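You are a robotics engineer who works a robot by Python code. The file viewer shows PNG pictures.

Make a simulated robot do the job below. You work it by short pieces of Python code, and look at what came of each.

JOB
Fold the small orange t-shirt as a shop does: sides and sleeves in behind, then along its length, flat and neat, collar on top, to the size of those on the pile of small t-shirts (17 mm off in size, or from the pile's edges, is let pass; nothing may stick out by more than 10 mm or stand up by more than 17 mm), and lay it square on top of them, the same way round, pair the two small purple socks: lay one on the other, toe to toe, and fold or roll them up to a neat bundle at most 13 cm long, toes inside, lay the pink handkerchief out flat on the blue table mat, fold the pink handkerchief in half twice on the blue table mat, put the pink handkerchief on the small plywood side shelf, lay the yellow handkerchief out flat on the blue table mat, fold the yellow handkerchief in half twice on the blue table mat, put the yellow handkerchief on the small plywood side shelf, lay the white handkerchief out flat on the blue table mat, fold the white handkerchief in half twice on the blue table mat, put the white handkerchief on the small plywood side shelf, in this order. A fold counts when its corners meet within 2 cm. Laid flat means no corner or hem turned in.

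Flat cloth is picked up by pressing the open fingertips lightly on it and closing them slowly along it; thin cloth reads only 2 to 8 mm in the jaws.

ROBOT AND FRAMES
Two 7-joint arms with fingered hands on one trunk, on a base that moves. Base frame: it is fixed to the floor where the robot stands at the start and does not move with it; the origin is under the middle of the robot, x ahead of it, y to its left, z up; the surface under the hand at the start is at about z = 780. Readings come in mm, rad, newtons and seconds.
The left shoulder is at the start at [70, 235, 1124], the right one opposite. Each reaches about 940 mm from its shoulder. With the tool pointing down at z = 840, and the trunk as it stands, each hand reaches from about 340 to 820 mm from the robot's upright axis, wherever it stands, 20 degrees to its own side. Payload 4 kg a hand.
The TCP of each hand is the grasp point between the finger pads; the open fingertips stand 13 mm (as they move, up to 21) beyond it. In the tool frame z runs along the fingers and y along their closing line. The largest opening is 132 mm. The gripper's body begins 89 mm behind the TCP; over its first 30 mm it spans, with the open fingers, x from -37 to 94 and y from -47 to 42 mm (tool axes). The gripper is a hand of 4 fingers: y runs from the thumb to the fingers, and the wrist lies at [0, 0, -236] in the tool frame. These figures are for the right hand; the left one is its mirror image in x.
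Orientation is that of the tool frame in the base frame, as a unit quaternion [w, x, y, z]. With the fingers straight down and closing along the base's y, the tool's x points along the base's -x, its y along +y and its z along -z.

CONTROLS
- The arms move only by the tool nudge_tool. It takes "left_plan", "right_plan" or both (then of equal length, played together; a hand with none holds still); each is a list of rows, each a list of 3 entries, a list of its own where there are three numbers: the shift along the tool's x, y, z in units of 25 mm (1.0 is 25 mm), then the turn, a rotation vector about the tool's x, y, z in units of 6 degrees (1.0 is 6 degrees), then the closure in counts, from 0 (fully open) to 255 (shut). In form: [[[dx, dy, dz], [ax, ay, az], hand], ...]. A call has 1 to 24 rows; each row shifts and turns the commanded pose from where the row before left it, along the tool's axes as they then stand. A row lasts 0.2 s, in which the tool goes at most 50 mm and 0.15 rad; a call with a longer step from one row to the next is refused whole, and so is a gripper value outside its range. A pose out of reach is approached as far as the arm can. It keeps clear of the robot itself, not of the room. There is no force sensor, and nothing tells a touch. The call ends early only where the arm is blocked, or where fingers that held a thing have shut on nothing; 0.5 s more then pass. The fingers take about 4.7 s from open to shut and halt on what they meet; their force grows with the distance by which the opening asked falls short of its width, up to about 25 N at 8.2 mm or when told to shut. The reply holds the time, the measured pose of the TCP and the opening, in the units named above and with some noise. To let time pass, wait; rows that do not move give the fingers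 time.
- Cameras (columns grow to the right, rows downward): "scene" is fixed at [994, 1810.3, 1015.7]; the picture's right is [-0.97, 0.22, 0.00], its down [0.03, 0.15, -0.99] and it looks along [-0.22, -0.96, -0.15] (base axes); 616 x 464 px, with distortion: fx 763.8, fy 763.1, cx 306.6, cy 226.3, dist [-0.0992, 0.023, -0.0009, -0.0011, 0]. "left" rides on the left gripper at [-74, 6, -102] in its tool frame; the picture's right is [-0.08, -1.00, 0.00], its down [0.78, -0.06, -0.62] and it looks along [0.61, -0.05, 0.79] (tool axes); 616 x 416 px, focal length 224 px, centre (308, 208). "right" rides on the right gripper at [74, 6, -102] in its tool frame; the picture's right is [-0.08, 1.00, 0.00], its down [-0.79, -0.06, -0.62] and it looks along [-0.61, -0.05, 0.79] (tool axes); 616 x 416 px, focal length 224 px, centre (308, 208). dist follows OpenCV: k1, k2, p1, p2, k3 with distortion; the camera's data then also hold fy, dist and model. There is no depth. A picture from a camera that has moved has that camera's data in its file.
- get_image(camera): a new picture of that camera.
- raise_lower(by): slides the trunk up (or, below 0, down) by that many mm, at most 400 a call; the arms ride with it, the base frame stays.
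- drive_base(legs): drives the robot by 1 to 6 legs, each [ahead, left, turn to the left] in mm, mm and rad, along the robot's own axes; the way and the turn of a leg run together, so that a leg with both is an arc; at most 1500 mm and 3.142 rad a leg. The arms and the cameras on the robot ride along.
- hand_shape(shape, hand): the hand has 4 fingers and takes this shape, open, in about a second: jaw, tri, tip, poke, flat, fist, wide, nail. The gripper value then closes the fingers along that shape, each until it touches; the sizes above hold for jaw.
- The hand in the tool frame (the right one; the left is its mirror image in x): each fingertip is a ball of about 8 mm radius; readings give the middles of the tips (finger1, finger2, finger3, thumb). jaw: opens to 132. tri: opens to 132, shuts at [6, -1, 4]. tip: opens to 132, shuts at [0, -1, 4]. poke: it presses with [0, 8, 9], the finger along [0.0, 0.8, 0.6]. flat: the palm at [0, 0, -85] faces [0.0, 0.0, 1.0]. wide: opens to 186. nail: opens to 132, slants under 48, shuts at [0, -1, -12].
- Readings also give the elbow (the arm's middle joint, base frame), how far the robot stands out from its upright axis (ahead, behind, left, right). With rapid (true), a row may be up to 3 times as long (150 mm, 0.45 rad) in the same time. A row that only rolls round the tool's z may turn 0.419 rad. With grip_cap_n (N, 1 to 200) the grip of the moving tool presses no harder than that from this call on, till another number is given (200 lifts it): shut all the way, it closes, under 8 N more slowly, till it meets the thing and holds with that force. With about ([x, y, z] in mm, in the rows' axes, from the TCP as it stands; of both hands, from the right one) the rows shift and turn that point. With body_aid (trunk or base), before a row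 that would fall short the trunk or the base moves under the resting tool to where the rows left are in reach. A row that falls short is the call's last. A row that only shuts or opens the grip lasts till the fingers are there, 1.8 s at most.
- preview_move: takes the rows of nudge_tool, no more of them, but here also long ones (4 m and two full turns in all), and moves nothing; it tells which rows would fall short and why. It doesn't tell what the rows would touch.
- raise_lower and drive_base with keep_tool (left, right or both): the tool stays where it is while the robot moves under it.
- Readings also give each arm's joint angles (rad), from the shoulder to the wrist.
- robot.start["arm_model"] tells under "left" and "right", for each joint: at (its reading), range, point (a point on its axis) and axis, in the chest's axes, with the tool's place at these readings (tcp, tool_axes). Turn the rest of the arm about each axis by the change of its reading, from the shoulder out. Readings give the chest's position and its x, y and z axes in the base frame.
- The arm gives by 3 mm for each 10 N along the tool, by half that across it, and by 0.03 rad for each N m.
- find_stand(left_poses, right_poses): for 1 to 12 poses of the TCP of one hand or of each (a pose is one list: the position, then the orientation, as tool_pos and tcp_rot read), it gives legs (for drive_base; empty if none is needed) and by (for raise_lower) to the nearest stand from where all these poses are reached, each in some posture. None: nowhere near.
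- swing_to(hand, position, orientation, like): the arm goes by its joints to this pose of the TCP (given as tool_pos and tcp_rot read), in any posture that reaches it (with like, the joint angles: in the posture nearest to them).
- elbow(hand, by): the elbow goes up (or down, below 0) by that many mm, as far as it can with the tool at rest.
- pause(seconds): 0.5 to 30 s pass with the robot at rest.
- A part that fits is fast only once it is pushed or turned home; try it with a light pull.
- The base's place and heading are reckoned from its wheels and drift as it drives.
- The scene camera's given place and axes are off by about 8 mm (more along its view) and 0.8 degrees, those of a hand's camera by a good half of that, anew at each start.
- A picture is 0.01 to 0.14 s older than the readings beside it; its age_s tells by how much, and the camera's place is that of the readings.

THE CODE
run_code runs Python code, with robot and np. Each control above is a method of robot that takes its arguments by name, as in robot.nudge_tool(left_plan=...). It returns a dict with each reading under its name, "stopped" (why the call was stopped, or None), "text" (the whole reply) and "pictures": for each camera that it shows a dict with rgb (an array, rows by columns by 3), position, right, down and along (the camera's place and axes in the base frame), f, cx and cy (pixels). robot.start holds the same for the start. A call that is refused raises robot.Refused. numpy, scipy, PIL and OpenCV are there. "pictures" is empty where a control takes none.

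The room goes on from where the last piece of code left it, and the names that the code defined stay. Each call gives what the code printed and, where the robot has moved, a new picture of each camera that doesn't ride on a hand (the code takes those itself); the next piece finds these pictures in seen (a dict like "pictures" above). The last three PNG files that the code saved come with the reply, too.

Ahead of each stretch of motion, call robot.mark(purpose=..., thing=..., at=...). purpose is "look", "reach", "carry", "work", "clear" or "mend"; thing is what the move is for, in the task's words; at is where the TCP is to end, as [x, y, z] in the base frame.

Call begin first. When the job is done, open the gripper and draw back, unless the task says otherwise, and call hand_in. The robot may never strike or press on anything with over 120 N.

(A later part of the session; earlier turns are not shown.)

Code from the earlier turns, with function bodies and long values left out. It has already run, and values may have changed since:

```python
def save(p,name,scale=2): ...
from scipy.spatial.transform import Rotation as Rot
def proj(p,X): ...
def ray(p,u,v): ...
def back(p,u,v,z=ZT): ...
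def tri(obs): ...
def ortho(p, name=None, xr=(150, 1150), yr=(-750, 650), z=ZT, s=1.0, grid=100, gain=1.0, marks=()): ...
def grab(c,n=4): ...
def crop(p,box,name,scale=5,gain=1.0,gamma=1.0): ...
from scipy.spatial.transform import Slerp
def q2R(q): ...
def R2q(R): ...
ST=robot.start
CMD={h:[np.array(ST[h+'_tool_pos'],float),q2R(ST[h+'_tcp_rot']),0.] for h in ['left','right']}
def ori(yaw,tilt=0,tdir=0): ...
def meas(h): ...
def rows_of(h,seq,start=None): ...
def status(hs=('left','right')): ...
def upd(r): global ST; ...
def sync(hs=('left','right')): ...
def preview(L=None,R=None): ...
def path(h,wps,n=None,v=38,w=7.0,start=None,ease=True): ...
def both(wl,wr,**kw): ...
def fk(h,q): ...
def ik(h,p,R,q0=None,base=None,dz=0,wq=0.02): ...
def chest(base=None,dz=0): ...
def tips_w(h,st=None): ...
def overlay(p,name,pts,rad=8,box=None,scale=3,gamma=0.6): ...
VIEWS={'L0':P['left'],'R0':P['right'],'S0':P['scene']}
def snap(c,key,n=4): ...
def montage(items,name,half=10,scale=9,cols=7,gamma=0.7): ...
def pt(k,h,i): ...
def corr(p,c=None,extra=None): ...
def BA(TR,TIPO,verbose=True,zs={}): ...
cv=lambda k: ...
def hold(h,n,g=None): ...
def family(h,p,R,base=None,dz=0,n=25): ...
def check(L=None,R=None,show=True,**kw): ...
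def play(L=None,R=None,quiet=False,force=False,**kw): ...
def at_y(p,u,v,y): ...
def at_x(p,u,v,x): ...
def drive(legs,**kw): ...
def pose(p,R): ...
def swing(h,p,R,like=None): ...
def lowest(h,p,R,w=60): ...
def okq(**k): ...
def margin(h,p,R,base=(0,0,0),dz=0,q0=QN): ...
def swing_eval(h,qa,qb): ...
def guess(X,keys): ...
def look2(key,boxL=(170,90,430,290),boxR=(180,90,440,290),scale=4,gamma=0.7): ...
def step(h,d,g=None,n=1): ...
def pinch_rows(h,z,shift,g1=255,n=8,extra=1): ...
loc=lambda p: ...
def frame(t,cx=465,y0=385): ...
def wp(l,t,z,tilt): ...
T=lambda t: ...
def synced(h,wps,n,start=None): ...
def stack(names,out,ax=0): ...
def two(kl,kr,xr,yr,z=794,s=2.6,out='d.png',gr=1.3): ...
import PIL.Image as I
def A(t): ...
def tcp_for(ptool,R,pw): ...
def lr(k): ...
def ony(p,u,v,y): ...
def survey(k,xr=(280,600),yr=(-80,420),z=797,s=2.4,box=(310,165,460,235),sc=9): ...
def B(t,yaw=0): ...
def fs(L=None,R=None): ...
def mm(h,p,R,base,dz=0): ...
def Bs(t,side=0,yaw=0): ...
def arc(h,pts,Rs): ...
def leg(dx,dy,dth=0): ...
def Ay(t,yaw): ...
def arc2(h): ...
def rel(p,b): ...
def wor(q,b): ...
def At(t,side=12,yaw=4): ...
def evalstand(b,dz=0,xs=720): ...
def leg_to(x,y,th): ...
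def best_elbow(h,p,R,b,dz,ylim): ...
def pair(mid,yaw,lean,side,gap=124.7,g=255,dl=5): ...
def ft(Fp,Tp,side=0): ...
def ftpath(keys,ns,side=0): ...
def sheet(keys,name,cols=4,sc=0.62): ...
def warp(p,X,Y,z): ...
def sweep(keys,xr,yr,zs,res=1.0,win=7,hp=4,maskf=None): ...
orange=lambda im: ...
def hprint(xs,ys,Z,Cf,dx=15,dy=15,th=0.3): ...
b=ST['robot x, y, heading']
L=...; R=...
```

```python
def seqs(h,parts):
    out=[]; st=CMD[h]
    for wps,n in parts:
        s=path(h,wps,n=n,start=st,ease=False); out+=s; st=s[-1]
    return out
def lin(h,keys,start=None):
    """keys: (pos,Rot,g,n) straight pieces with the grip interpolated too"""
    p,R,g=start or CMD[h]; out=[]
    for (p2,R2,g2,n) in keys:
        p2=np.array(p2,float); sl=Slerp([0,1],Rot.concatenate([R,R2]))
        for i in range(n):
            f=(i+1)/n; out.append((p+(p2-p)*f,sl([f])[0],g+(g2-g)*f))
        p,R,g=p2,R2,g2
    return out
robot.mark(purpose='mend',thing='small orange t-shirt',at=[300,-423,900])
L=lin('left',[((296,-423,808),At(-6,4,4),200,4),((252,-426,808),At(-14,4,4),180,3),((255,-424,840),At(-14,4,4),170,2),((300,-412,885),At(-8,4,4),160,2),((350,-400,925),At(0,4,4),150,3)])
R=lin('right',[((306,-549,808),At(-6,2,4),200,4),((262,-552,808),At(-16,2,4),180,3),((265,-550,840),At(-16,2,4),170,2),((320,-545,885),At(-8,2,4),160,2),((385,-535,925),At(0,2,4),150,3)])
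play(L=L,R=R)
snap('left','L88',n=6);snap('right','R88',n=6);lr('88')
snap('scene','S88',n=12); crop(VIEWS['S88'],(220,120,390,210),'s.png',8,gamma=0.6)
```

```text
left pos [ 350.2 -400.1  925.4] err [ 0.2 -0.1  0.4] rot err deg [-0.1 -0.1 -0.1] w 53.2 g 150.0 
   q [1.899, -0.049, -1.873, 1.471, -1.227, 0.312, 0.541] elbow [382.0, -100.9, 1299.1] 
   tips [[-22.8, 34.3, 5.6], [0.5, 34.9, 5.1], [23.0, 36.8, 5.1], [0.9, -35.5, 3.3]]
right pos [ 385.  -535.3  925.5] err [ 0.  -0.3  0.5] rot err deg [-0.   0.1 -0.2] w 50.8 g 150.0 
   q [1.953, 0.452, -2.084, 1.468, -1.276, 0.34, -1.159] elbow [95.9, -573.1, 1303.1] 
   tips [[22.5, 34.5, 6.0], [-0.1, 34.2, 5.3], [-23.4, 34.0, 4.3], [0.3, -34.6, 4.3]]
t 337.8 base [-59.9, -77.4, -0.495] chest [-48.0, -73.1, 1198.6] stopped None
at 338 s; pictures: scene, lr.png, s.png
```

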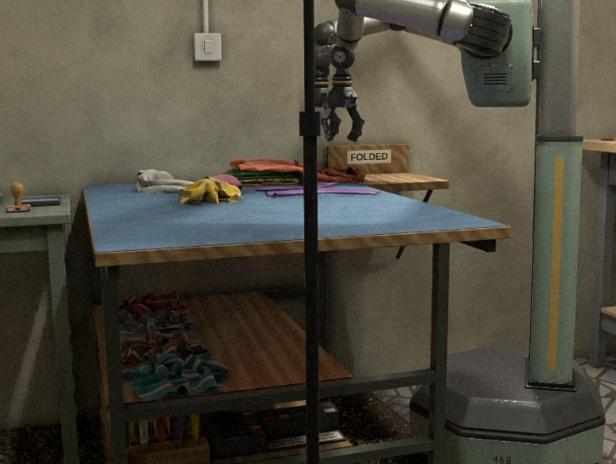

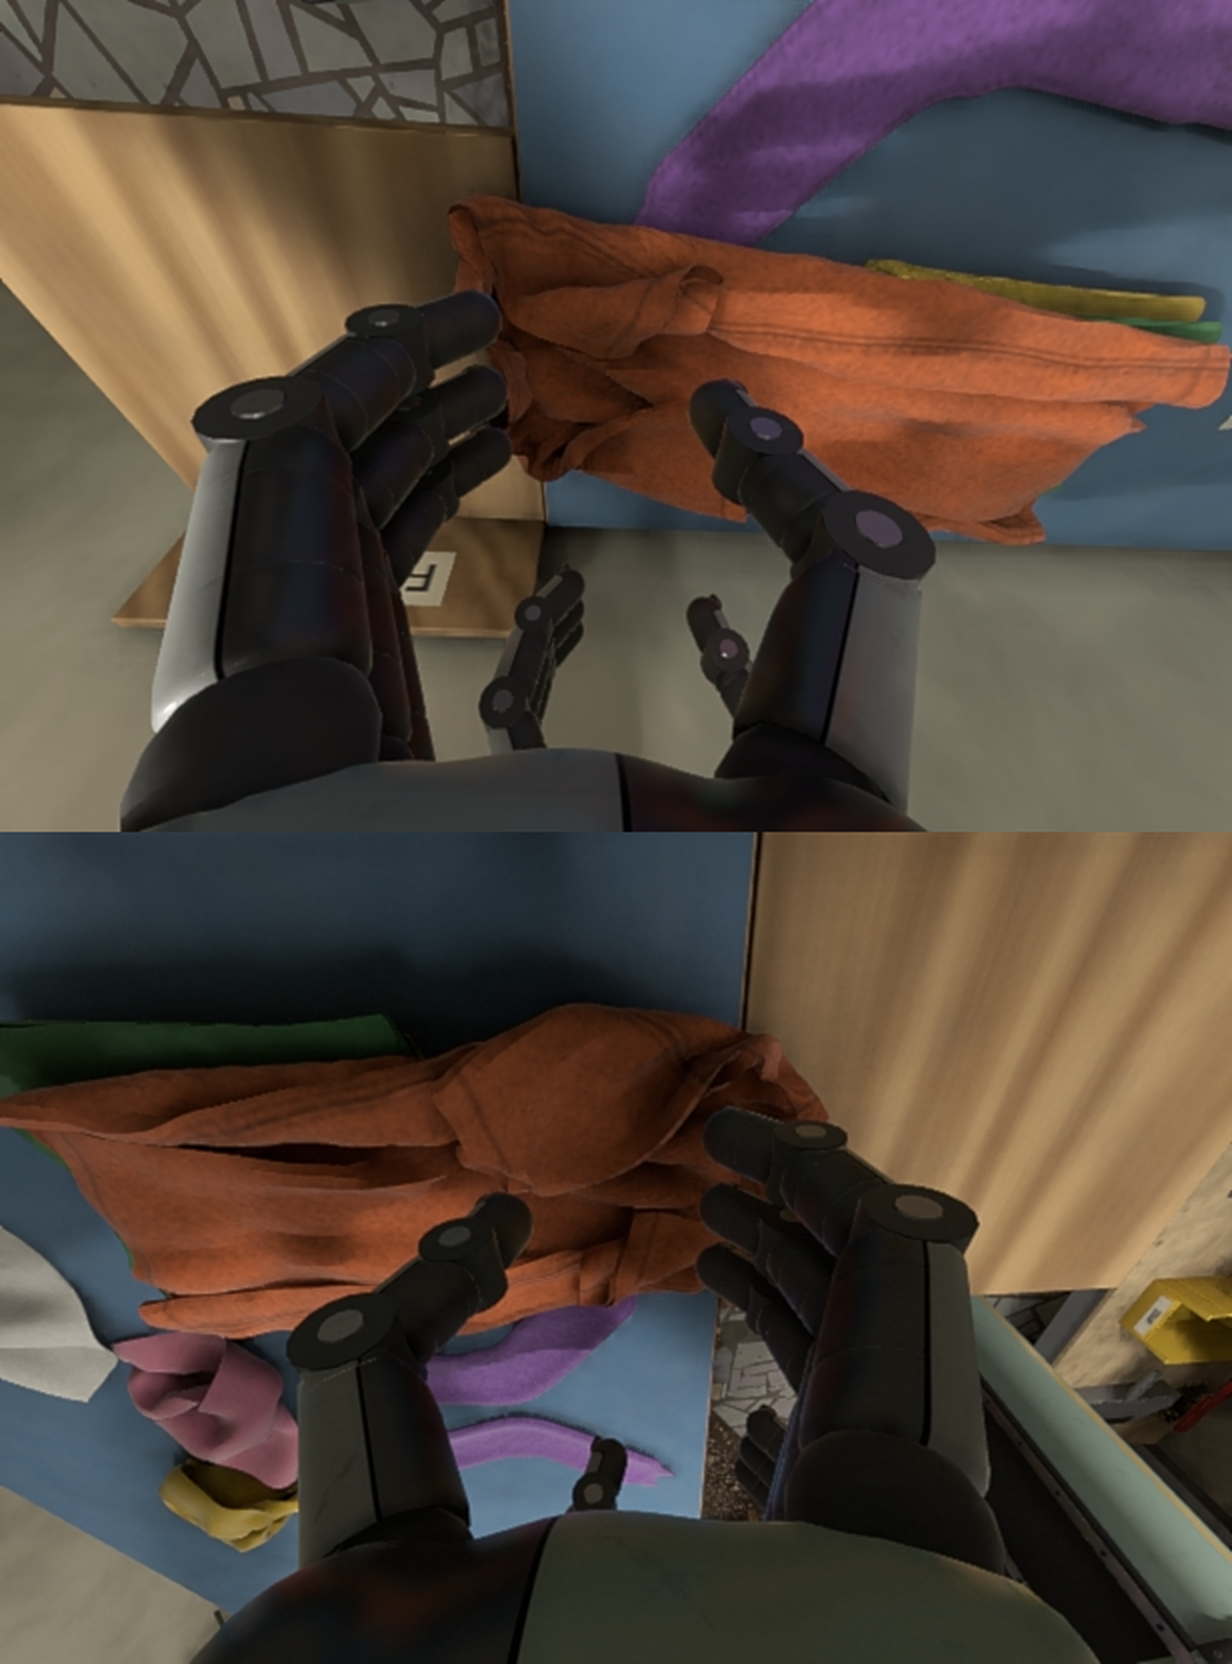

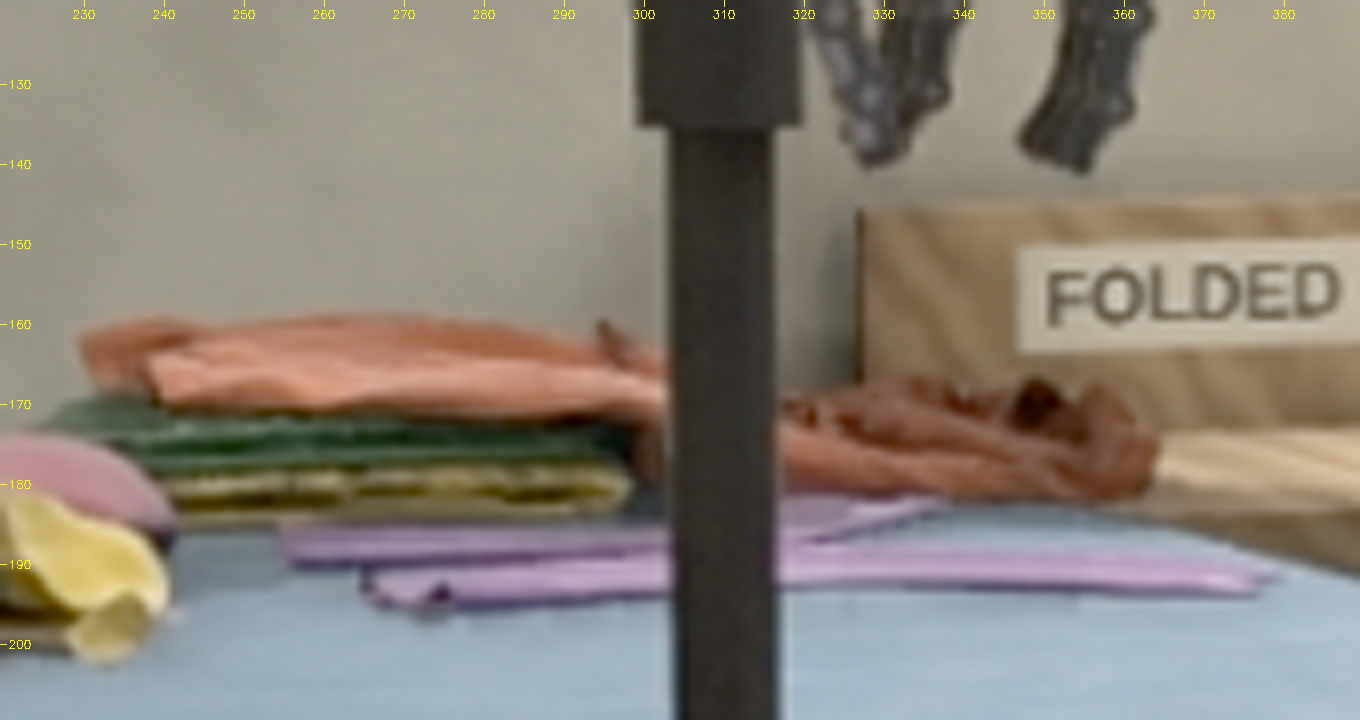

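```python
ortho(cv('L88'),'_a.png',z=815,xr=(240,720),yr=(-620,-350),s=3,grid=50,gain=1.2); ortho(cv('R88'),'_b.png',z=815,xr=(240,720),yr=(-620,-350),s=3,grid=50,gain=1.6)
a=I.open('_a.png');b=I.open('_b.png'); c=I.new('RGB',(a.width*2,a.height)); c.paste(a,(0,0)); c.paste(b,(a.width,0)); c.save('d.png')
xs,ys,Z,Cf=sweep(['L88','R88','L87','R87'],(270,690),(-600,-385),np.arange(786,870,1.5),maskf=orange,win=5); hprint(xs,ys,Z,Cf,20,12,0.2)
crop(VIEWS['L88'],(210,80,460,280),'l.png',6,gamma=0.7); crop(VIEWS['R88'],(170,70,430,270),'r.png',6,gamma=0.6); c.save('d.png')
```

```text
-385 -397 -409 -421 -433 -445 -457 -469 -481 -493 -505 -517 -529 -541 -553 -565 -577 -589
 690    .    .  807  810  799  792  801  805  810    .  798  810  798  793  802  808  823  796
 670    .  819  810  802  798  819  820  817  808  807  804  811  810  792  817  828  823  807
 650  790  829  805  847  801  820  819  831  798  834  831  829  790  817  834  831  808  798
 630  805  825  798  840  841  822  805  844  844  787  843  844  787  832  840  823  817  811
 610  822  837  796  841  858  823  801  828  843  843  843  799  855    .  838  826  807    .
 590  792  825  817  865  856  843  804  820  840  792  846  843  793  834  832  787  790    .
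 570  834  825  820  853  838  826  838  835  841  790  850  849  840  829  829  787    .    .
 550  832  834  825  835  859  853  841  822  862  868  852  847  835  847  823    .    .    .
 530  820  804  819  826  850  852  868  808  835  847  852  832  832  825  831    .    .    .
 510  822  796  828  835  826  846  850  829  828    .  849  834  841  834  823    .    .    .
 490  829  786  826  844  835  861  858  828  829  838  856  856  841  837  820    .    .  807
 470  799  838  837  844  859  829  825  823  822  868  864  862  813  799  792  823  823  810
 450  805  844  862  841  825  846  846  802  859  862  867  835  840  787  850  819    .    .
 430  816  792  867  826  853  850  814  822  790  798  865  844  832  804  837  846    .    .
 410  811  841  835  820  850  792  865  825  829  816  838  867  817  810  850  822  841    .
 390  810  841  840  820    .  837  834  816  835  831  799  799  850  811  798  787  859  787
 370  804  807  865  841  819  850  804  817  808  831  819  849  835  786  817  859  801    .
 350  807  861  847  829  829  853  804  862  831  840  819  811  804  798  793  831  844    .
 330  861  840  840  868  868  814  823  831  831  798  846  826  804  808  796  786    .    .
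 310  799  834  862  852  849  841  825  828  831  822  817  795  790  798  813  810    .    .
 290    .    .    .    .    .    .    .    .    .    .    .    .    .    .    .    .    .    .
at 338 s; pictures: l.png, r.png, d.png
```

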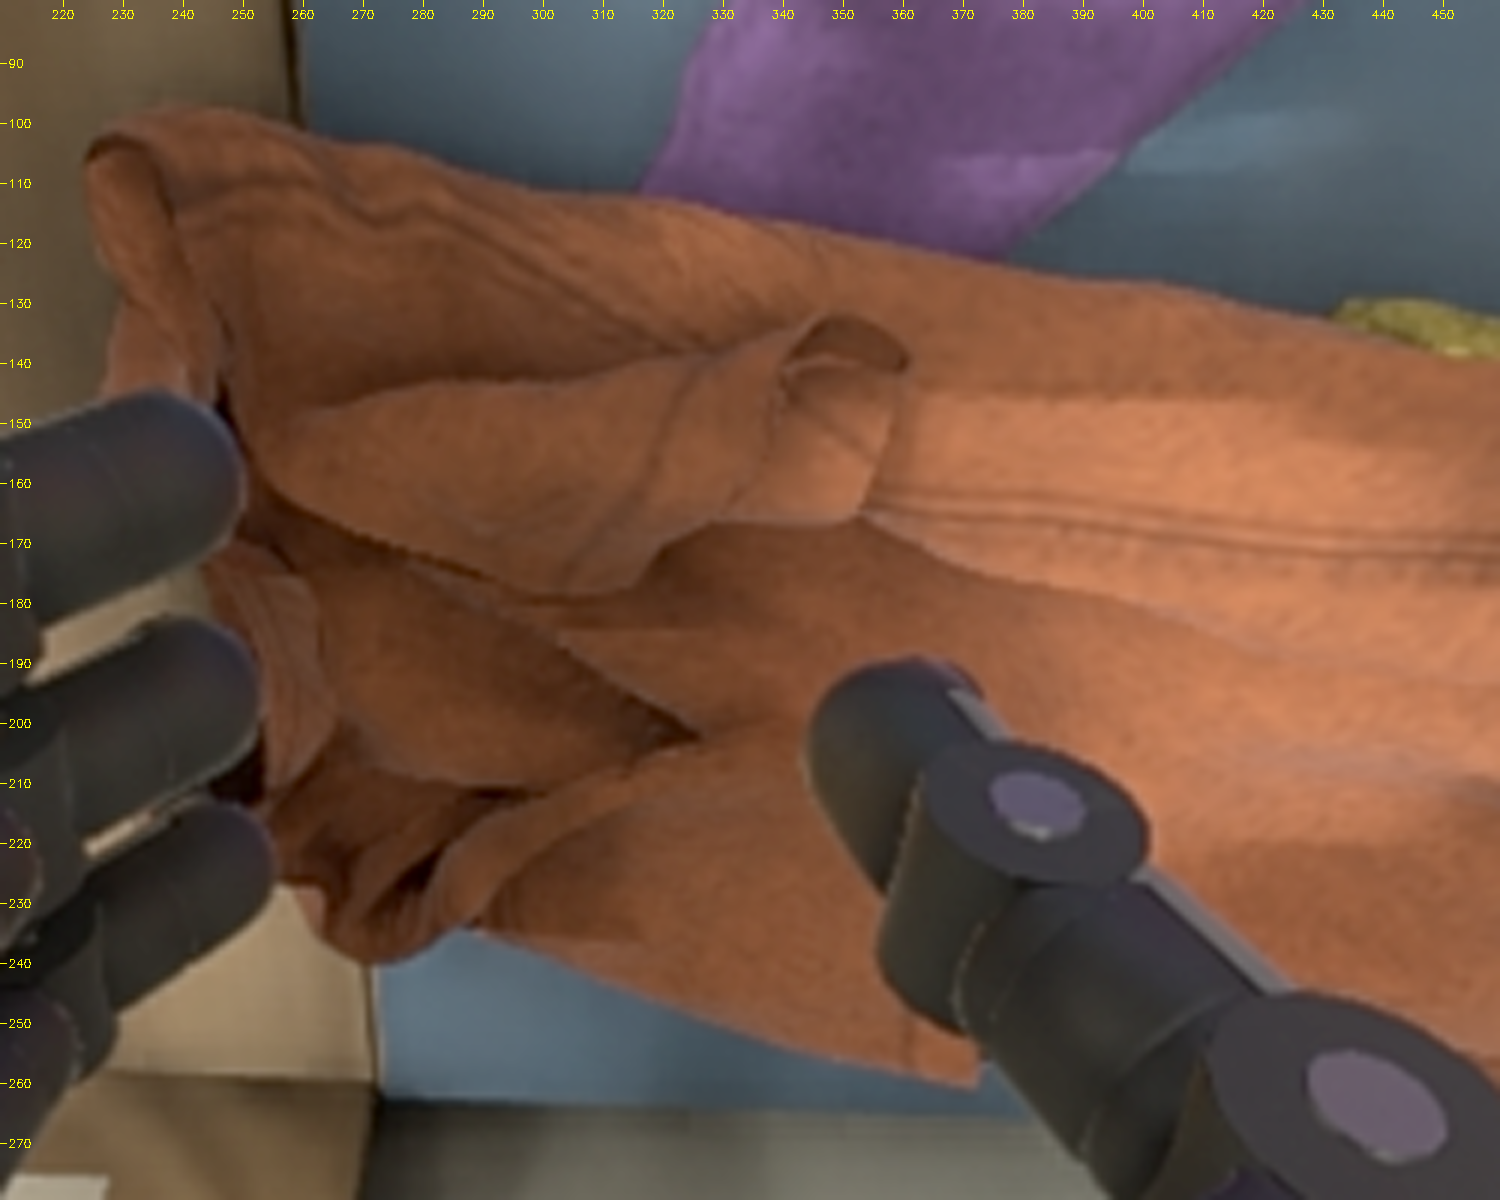

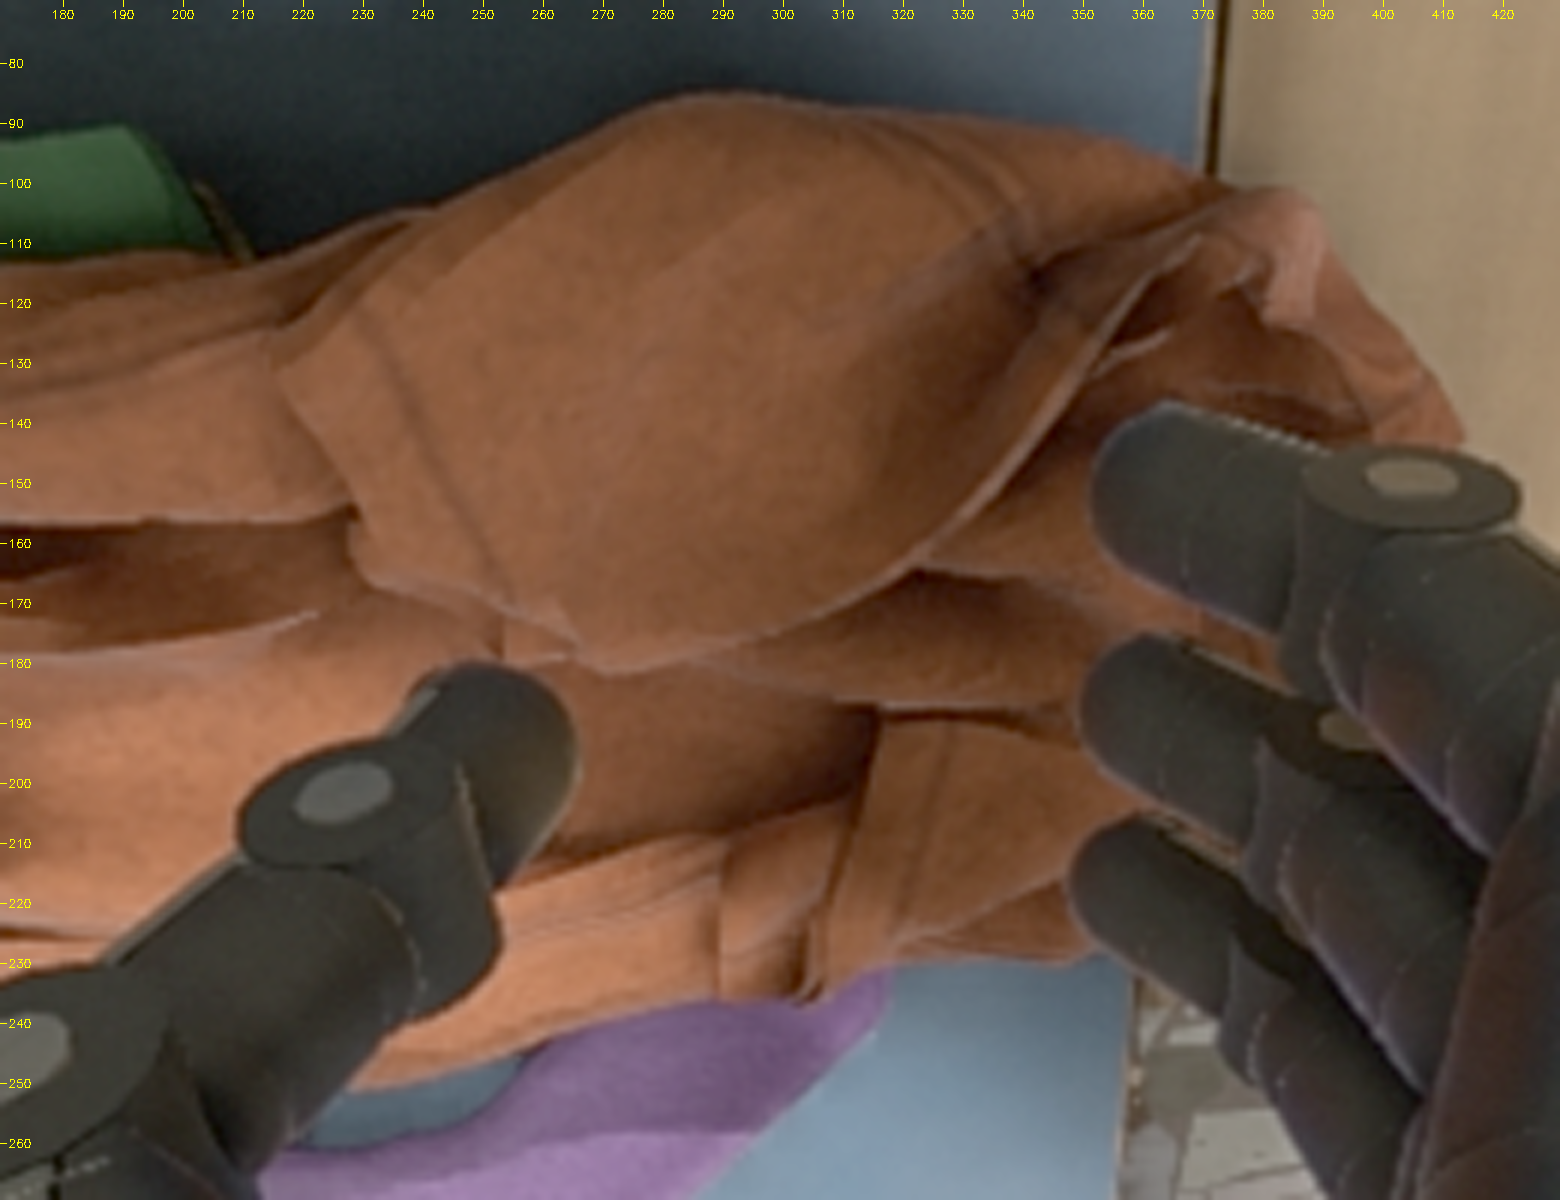

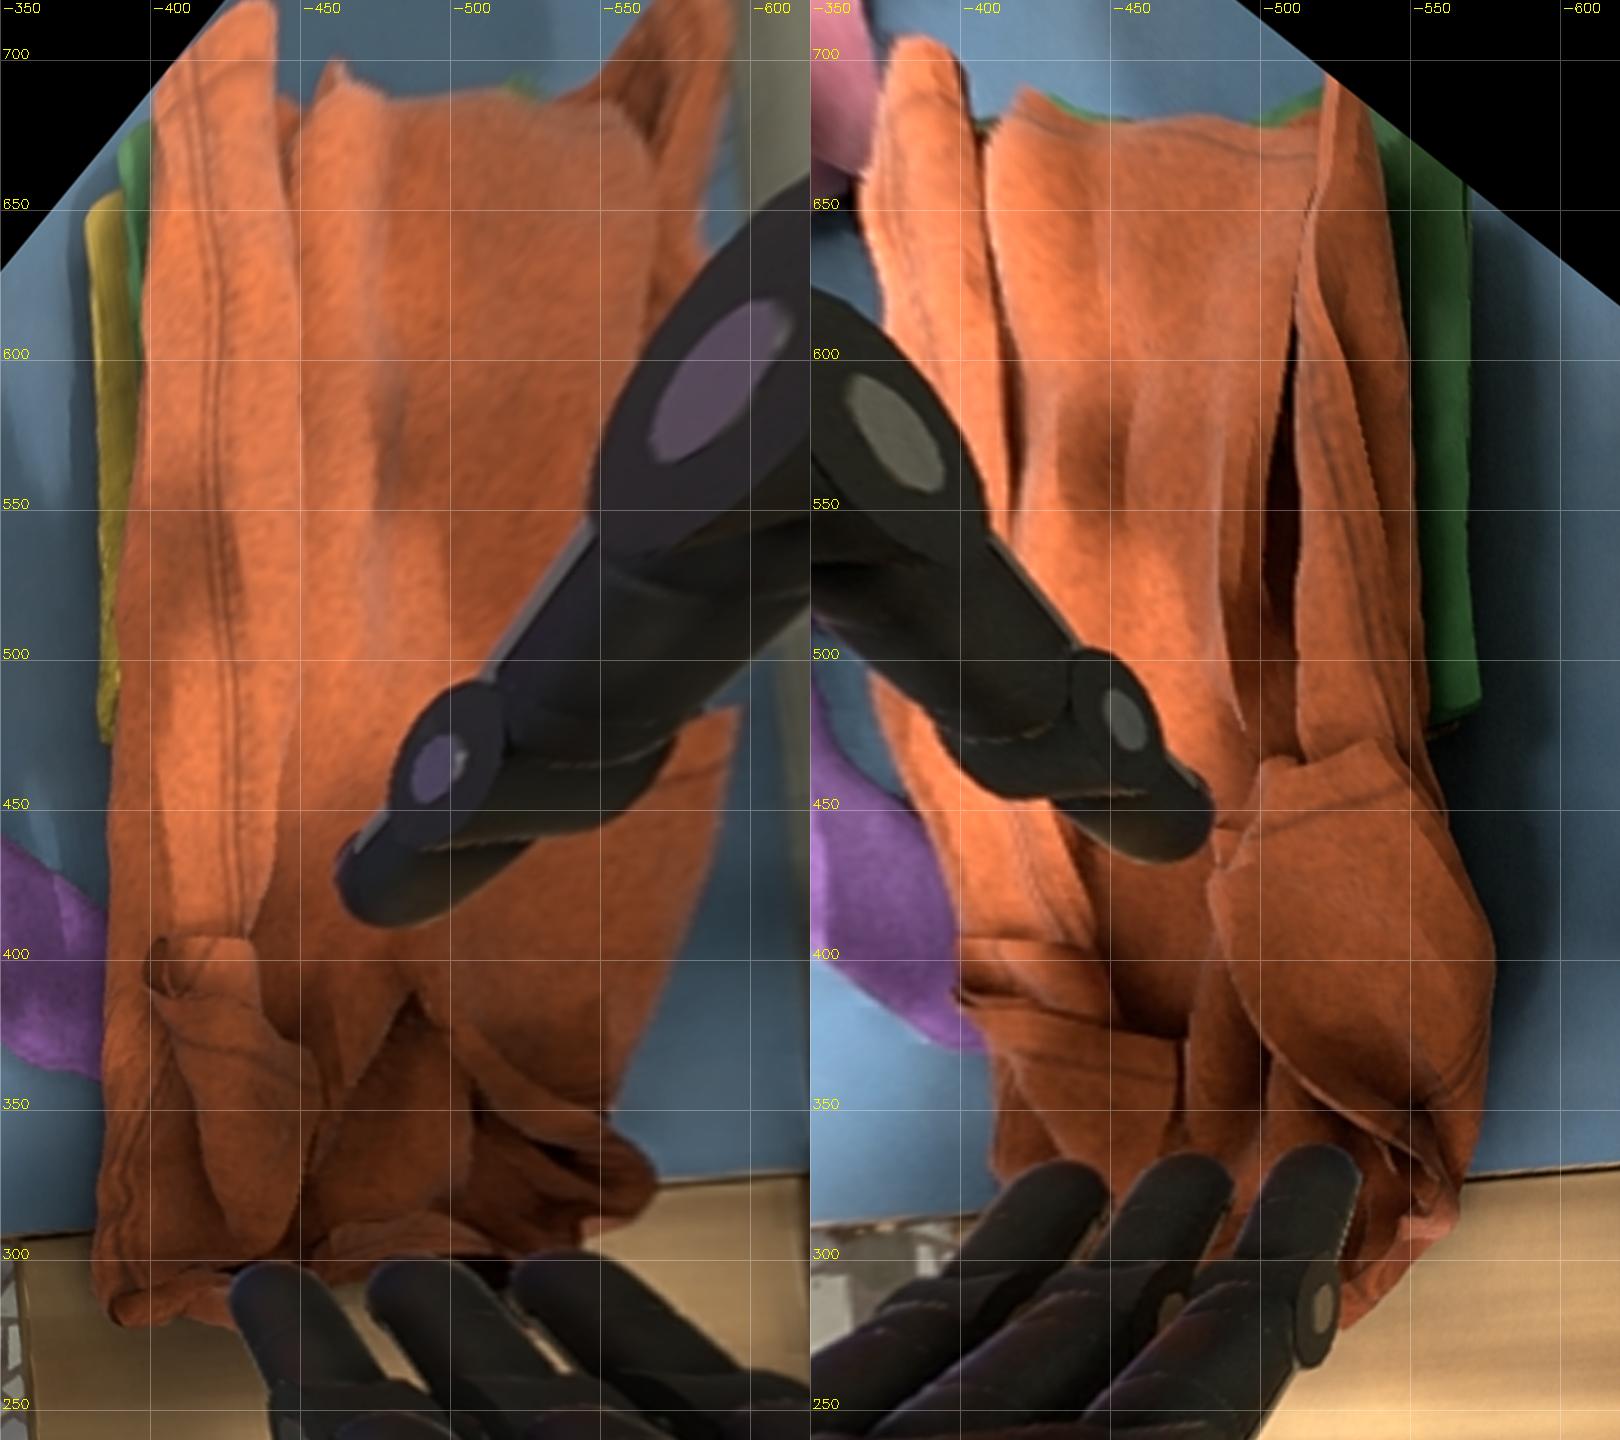

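```python
for b in [(53,-4,-0.66),(60,20,-0.8),(60,0,-0.75),(65,-20,-0.75)]:
    print(b, mm('left',(650,-405,835),ori(94),b,0), mm('left',(650,-405,835),ori(94,4,-30),b,0), best_elbow('right',(305,-400,800),ori(94),b,0,-540))
# camera clearance along the arc
def arc_pts(legv,P,n=6):
    b=np.array(ST['robot x, y, heading']); r=rel(P[:2],b); out=[]
    for f in np.linspace(0,1,n):
        a=legv[2]*f
        V=np.array([[np.sin(a),-(1-np.cos(a))],[1-np.cos(a),np.sin(a)]])/legv[2] if abs(legv[2])>1e-4 else np.eye(2)*f
        d=V@np.array(legv[:2]); c,s=np.cos(b[2]),np.sin(b[2]); bb=np.array([b[0]+c*d[0]-s*d[1],b[1]+s*d[0]+c*d[1],b[2]+a])
        out.append(np.round(wor(r,bb)[:2]))
    return out
lg=leg_to(60,10,-0.77); p,R,g=CMD['right']
print(arc_pts(lg,p+R.apply([98,6,-102]))); print(arc_pts(lg,np.array(ST['right_elbow'])))
for b in [(0,100,0),(-20,100,0.1),(-20,100,0.2),(20,100,0.15)]:
  for dz in (0,150):
    print(b,dz,[(mm('left',(x,395,z),A(t),b,dz),mm('right',(x,15,z),A(t),b,dz)) for (x,z,t) in [(760,1230,45),(760,1200,35),(550,1000,15),(350,800,0)]])
```

```text
(53, -4, -0.66) -0.04 0.21 (0.24, array([ 129., -540., 1285.]))
(60, 20, -0.8) 0.24 0.34 (0.35, array([  83., -523., 1238.]))
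(60, 0, -0.75) 0.28 0.35 (0.4, array([ 105., -540., 1256.]))
(65, -20, -0.75) 0.33 0.36 (0.27, array([ 132., -540., 1288.]))
[array([ 386., -630.]), array([ 377., -633.]), array([ 367., -636.]), array([ 358., -639.]), array([ 348., -641.]), array([ 339., -642.])]
[array([  96., -573.]), array([  90., -561.]), array([  86., -548.]), array([  81., -536.]), array([  78., -523.]), array([  75., -509.])]
(0, 100, 0) 0 [(0.35, 0.35), (0.35, 0.35), (0.28, 0.35), (0.16, 0.26)]
(0, 100, 0) 150 [(0.51, 0.36), (0.45, 0.35), (0.4, 0.35), (0.35, 0.43)]
(-20, 100, 0.1) 0 [(0.35, 0.35), (0.35, 0.35), (0.35, 0.35), (0.28, 0.23)]
(-20, 100, 0.1) 150 [(0.56, 0.4), (0.49, 0.36), (0.4, 0.35), (0.35, 0.4)]
(-20, 100, 0.2) 0 [(0.38, 0.35), (0.35, 0.32), (0.35, 0.34), (0.35, 0.15)]
(-20, 100, 0.2) 150 [(0.59, 0.39), (0.52, 0.37), (0.45, 0.35), (0.35, 0.36)]
(20, 100, 0.15) 0 [(0.35, 0.35), (0.35, 0.34), (0.35, 0.35), (0.19, 0.09)]
(20, 100, 0.15) 150 [(0.56, 0.35), (0.5, 0.35), (0.43, 0.35), (0.35, 0.41)]
at 338 s; pictures: none, as the robot has not moved
```

```python
robot.mark(purpose='mend',thing='small orange t-shirt',at=[650,-408,885])
drive([leg_to(60,10,-0.77)])
pl,Rl,_=CMD['left']; pr,Rr,_=CMD['right']
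L=synced('left',[((520,-405,920),ori(135),160),((648,-408,890),ori(94,2,-30),170)],15)
R=synced('right',[((325,-490,915),ori(135),160),((312,-408,875),ori(94),170)],15)
play(L=L,R=R)
snap('left','L89',n=6);snap('right','R89',n=6);lr('89')
snap('scene','S89',n=12); crop(VIEWS['S89'],(220,120,390,210),'s.png',8,gamma=0.6)
```

```text
['robot x, y, heading: [49.0, 3.2, -0.749]', 'stands out: [680.0, 290.0, 300.0, 440.0]', 'stopped in leg 1: the robot was blocked; the commanded pose is now the measured one']
left pos [ 363.9 -416.8  925.1] err [0. 0. 0.] rot err deg [0. 0. 0.] w 53.5 g 150.0 
   q [1.899, -0.049, -1.871, 1.475, -1.227, 0.311, 0.545] elbow [468.0, -135.0, 1299.1] 
   tips [[-22.8, 34.3, 5.6], [0.5, 34.9, 5.1], [23.0, 36.8, 5.1], [0.4, -37.5, 2.5]]
right pos [ 364.6 -556.3  925.3] err [0. 0. 0.] rot err deg [0. 0. 0.] w 53.2 g 150.0 
   q [1.953, 0.452, -2.082, 1.47, -1.276, 0.339, -1.157] elbow [73.9, -522.0, 1302.9] 
   tips [[23.9, 35.3, 5.8], [0.0, 35.6, 5.6], [-23.2, 34.9, 5.3], [-0.1, -36.5, 3.8]]
t 341.1 base [49.0, 3.2, -0.749] chest [59.9, -1.6, 1198.4] stopped stopped in leg 1: the robot was blocked; the commanded pose is now the measured one
left pos [ 647.5 -408.4  890.1] err [-0.5 -0.4  0.1] rot err deg [ 0.3  0.2 -0.3] w 43.0 g 170 
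   q [1.785, -0.075, -2.395, 0.682, -1.127, 0.737, -1.475] elbow [477.0, -143.0, 1247.1] 
   tips [[-23.0, 29.8, 4.9], [0.1, 30.0, 5.8], [23.8, 29.0, 5.2], [-0.3, -32.3, 4.3]]
right pos [ 311.9 -407.1  874.8] err [-0.1  0.9 -0.2] rot err deg [0.3 0.  0.1] w 44.1 g 170 
   q [1.852, 0.518, -1.951, 1.988, -1.246, 0.122, 0.62] elbow [62.0, -535.9, 1273.1] 
   tips [[23.3, 29.7, 5.7], [0.3, 30.2, 5.5], [-22.5, 29.6, 5.1], [-0.2, -31.0, 2.8]]
t 344.6 base [49.4, 3.1, -0.749] chest [59.7, -1.9, 1198.2] stopped None
at 345 s; pictures: scene, lr.png, s.png
```

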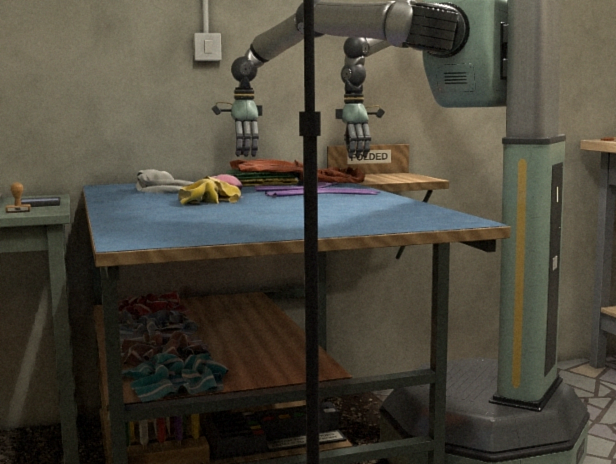

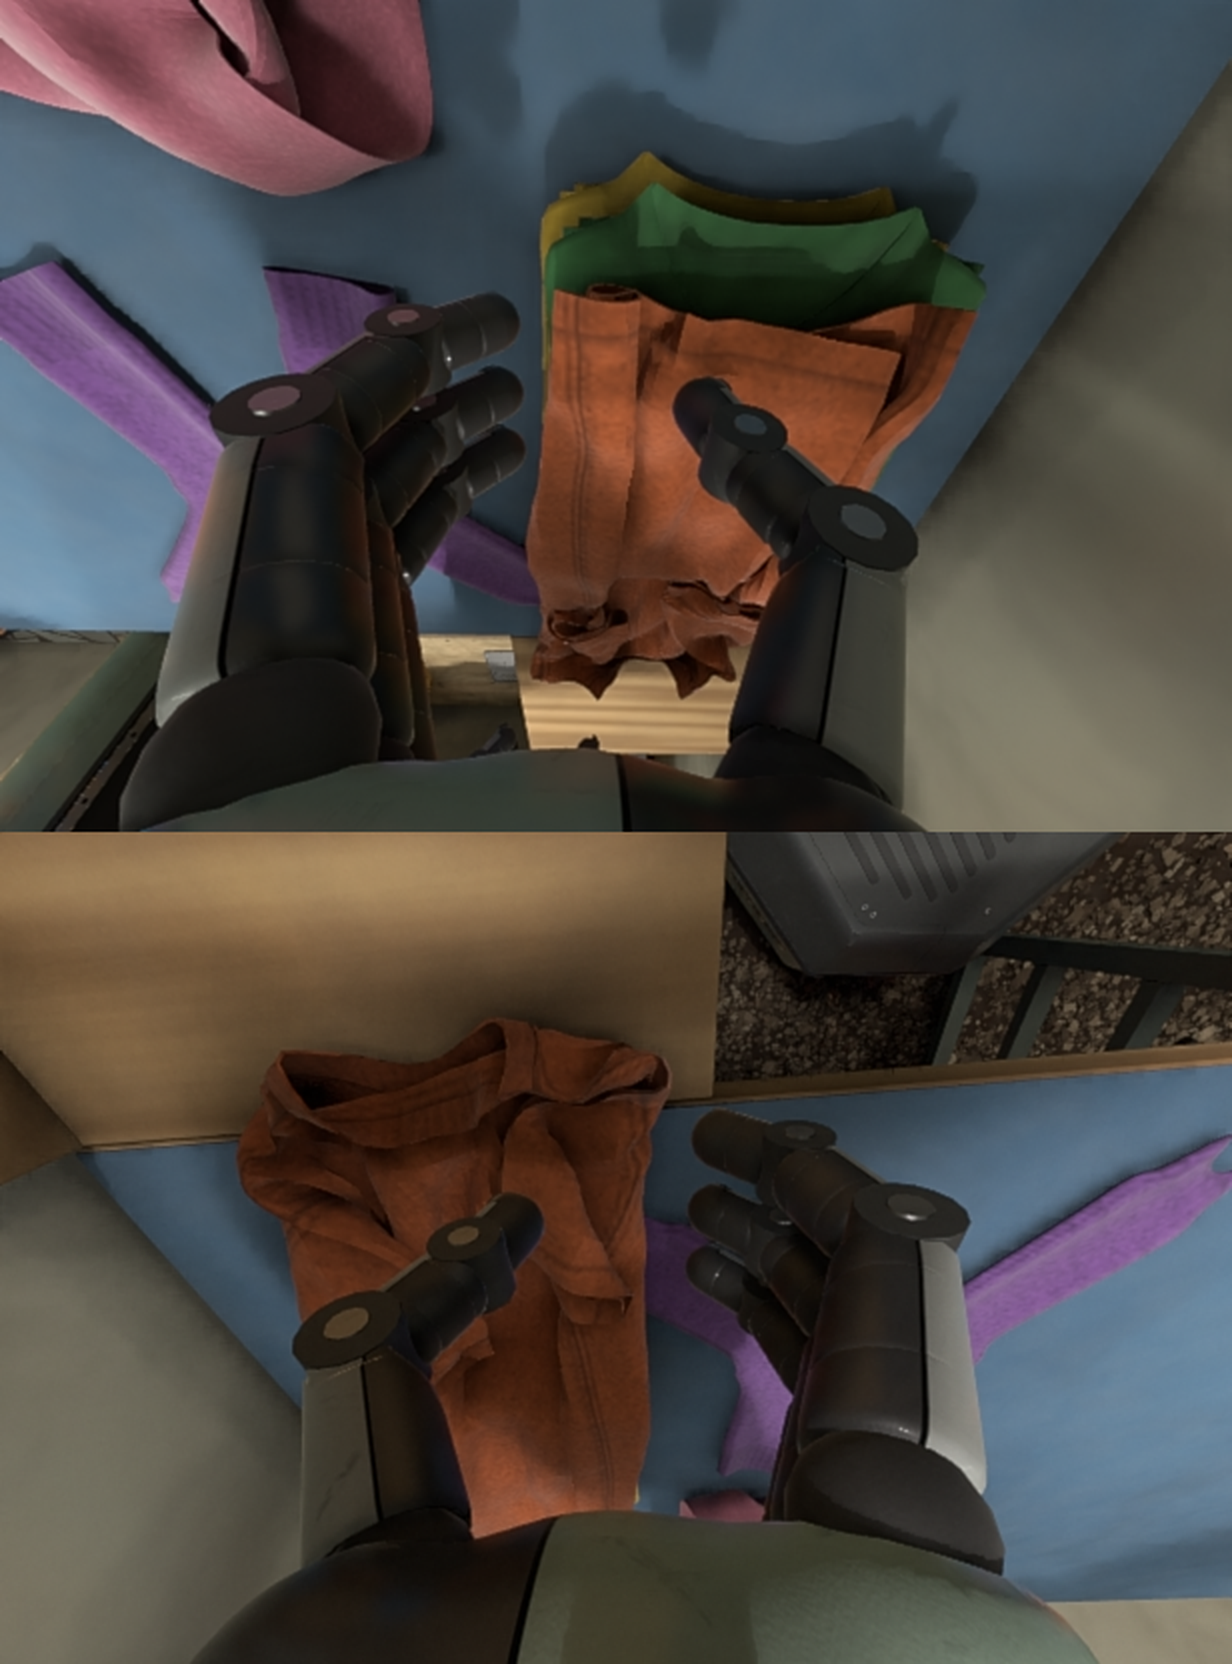

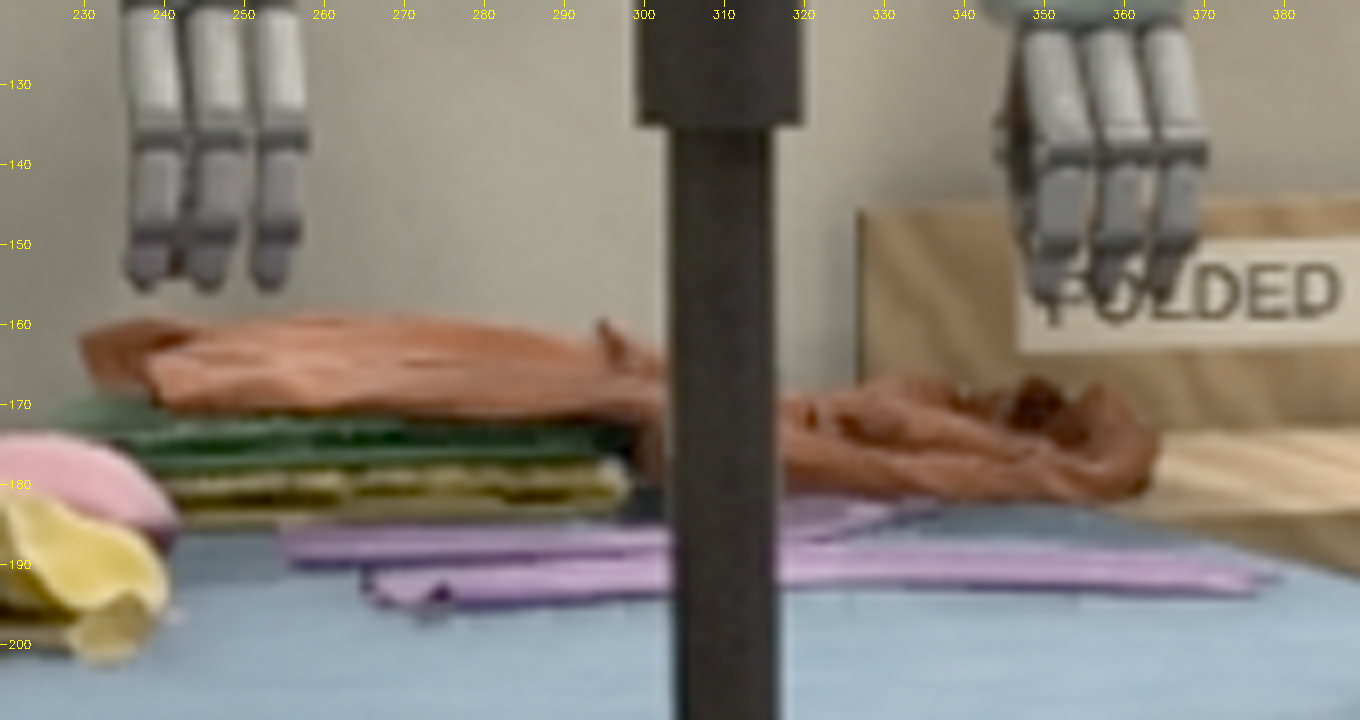

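```python
crop(VIEWS['L89'],(255,110,500,290),'l.png',6,gamma=0.8); crop(VIEWS['R89'],(110,80,350,290),'r.png',6,gamma=0.6)
crop(VIEWS['R89'],(340,0,616,140),'a.png',5,gamma=0.5)
print('hem corner L',tri([(cv('L89'),277,145.5),(cv('L88'),613,176)]))
print('shoulder corner',tri([(cv('R89'),334,116),(cv('L88'),225,105)]))
```

```text
hem corner L (array([ 659.1, -393.5,  835.3]), [array([3.2, 1.2]), array([ 3., -2.])])
shoulder corner (array([ 281.1, -388.3,  818.9]), [array([ 0.9, -0.7]), array([0.6, 0.8])])
at 345 s; pictures: l.png, r.png, a.png
```

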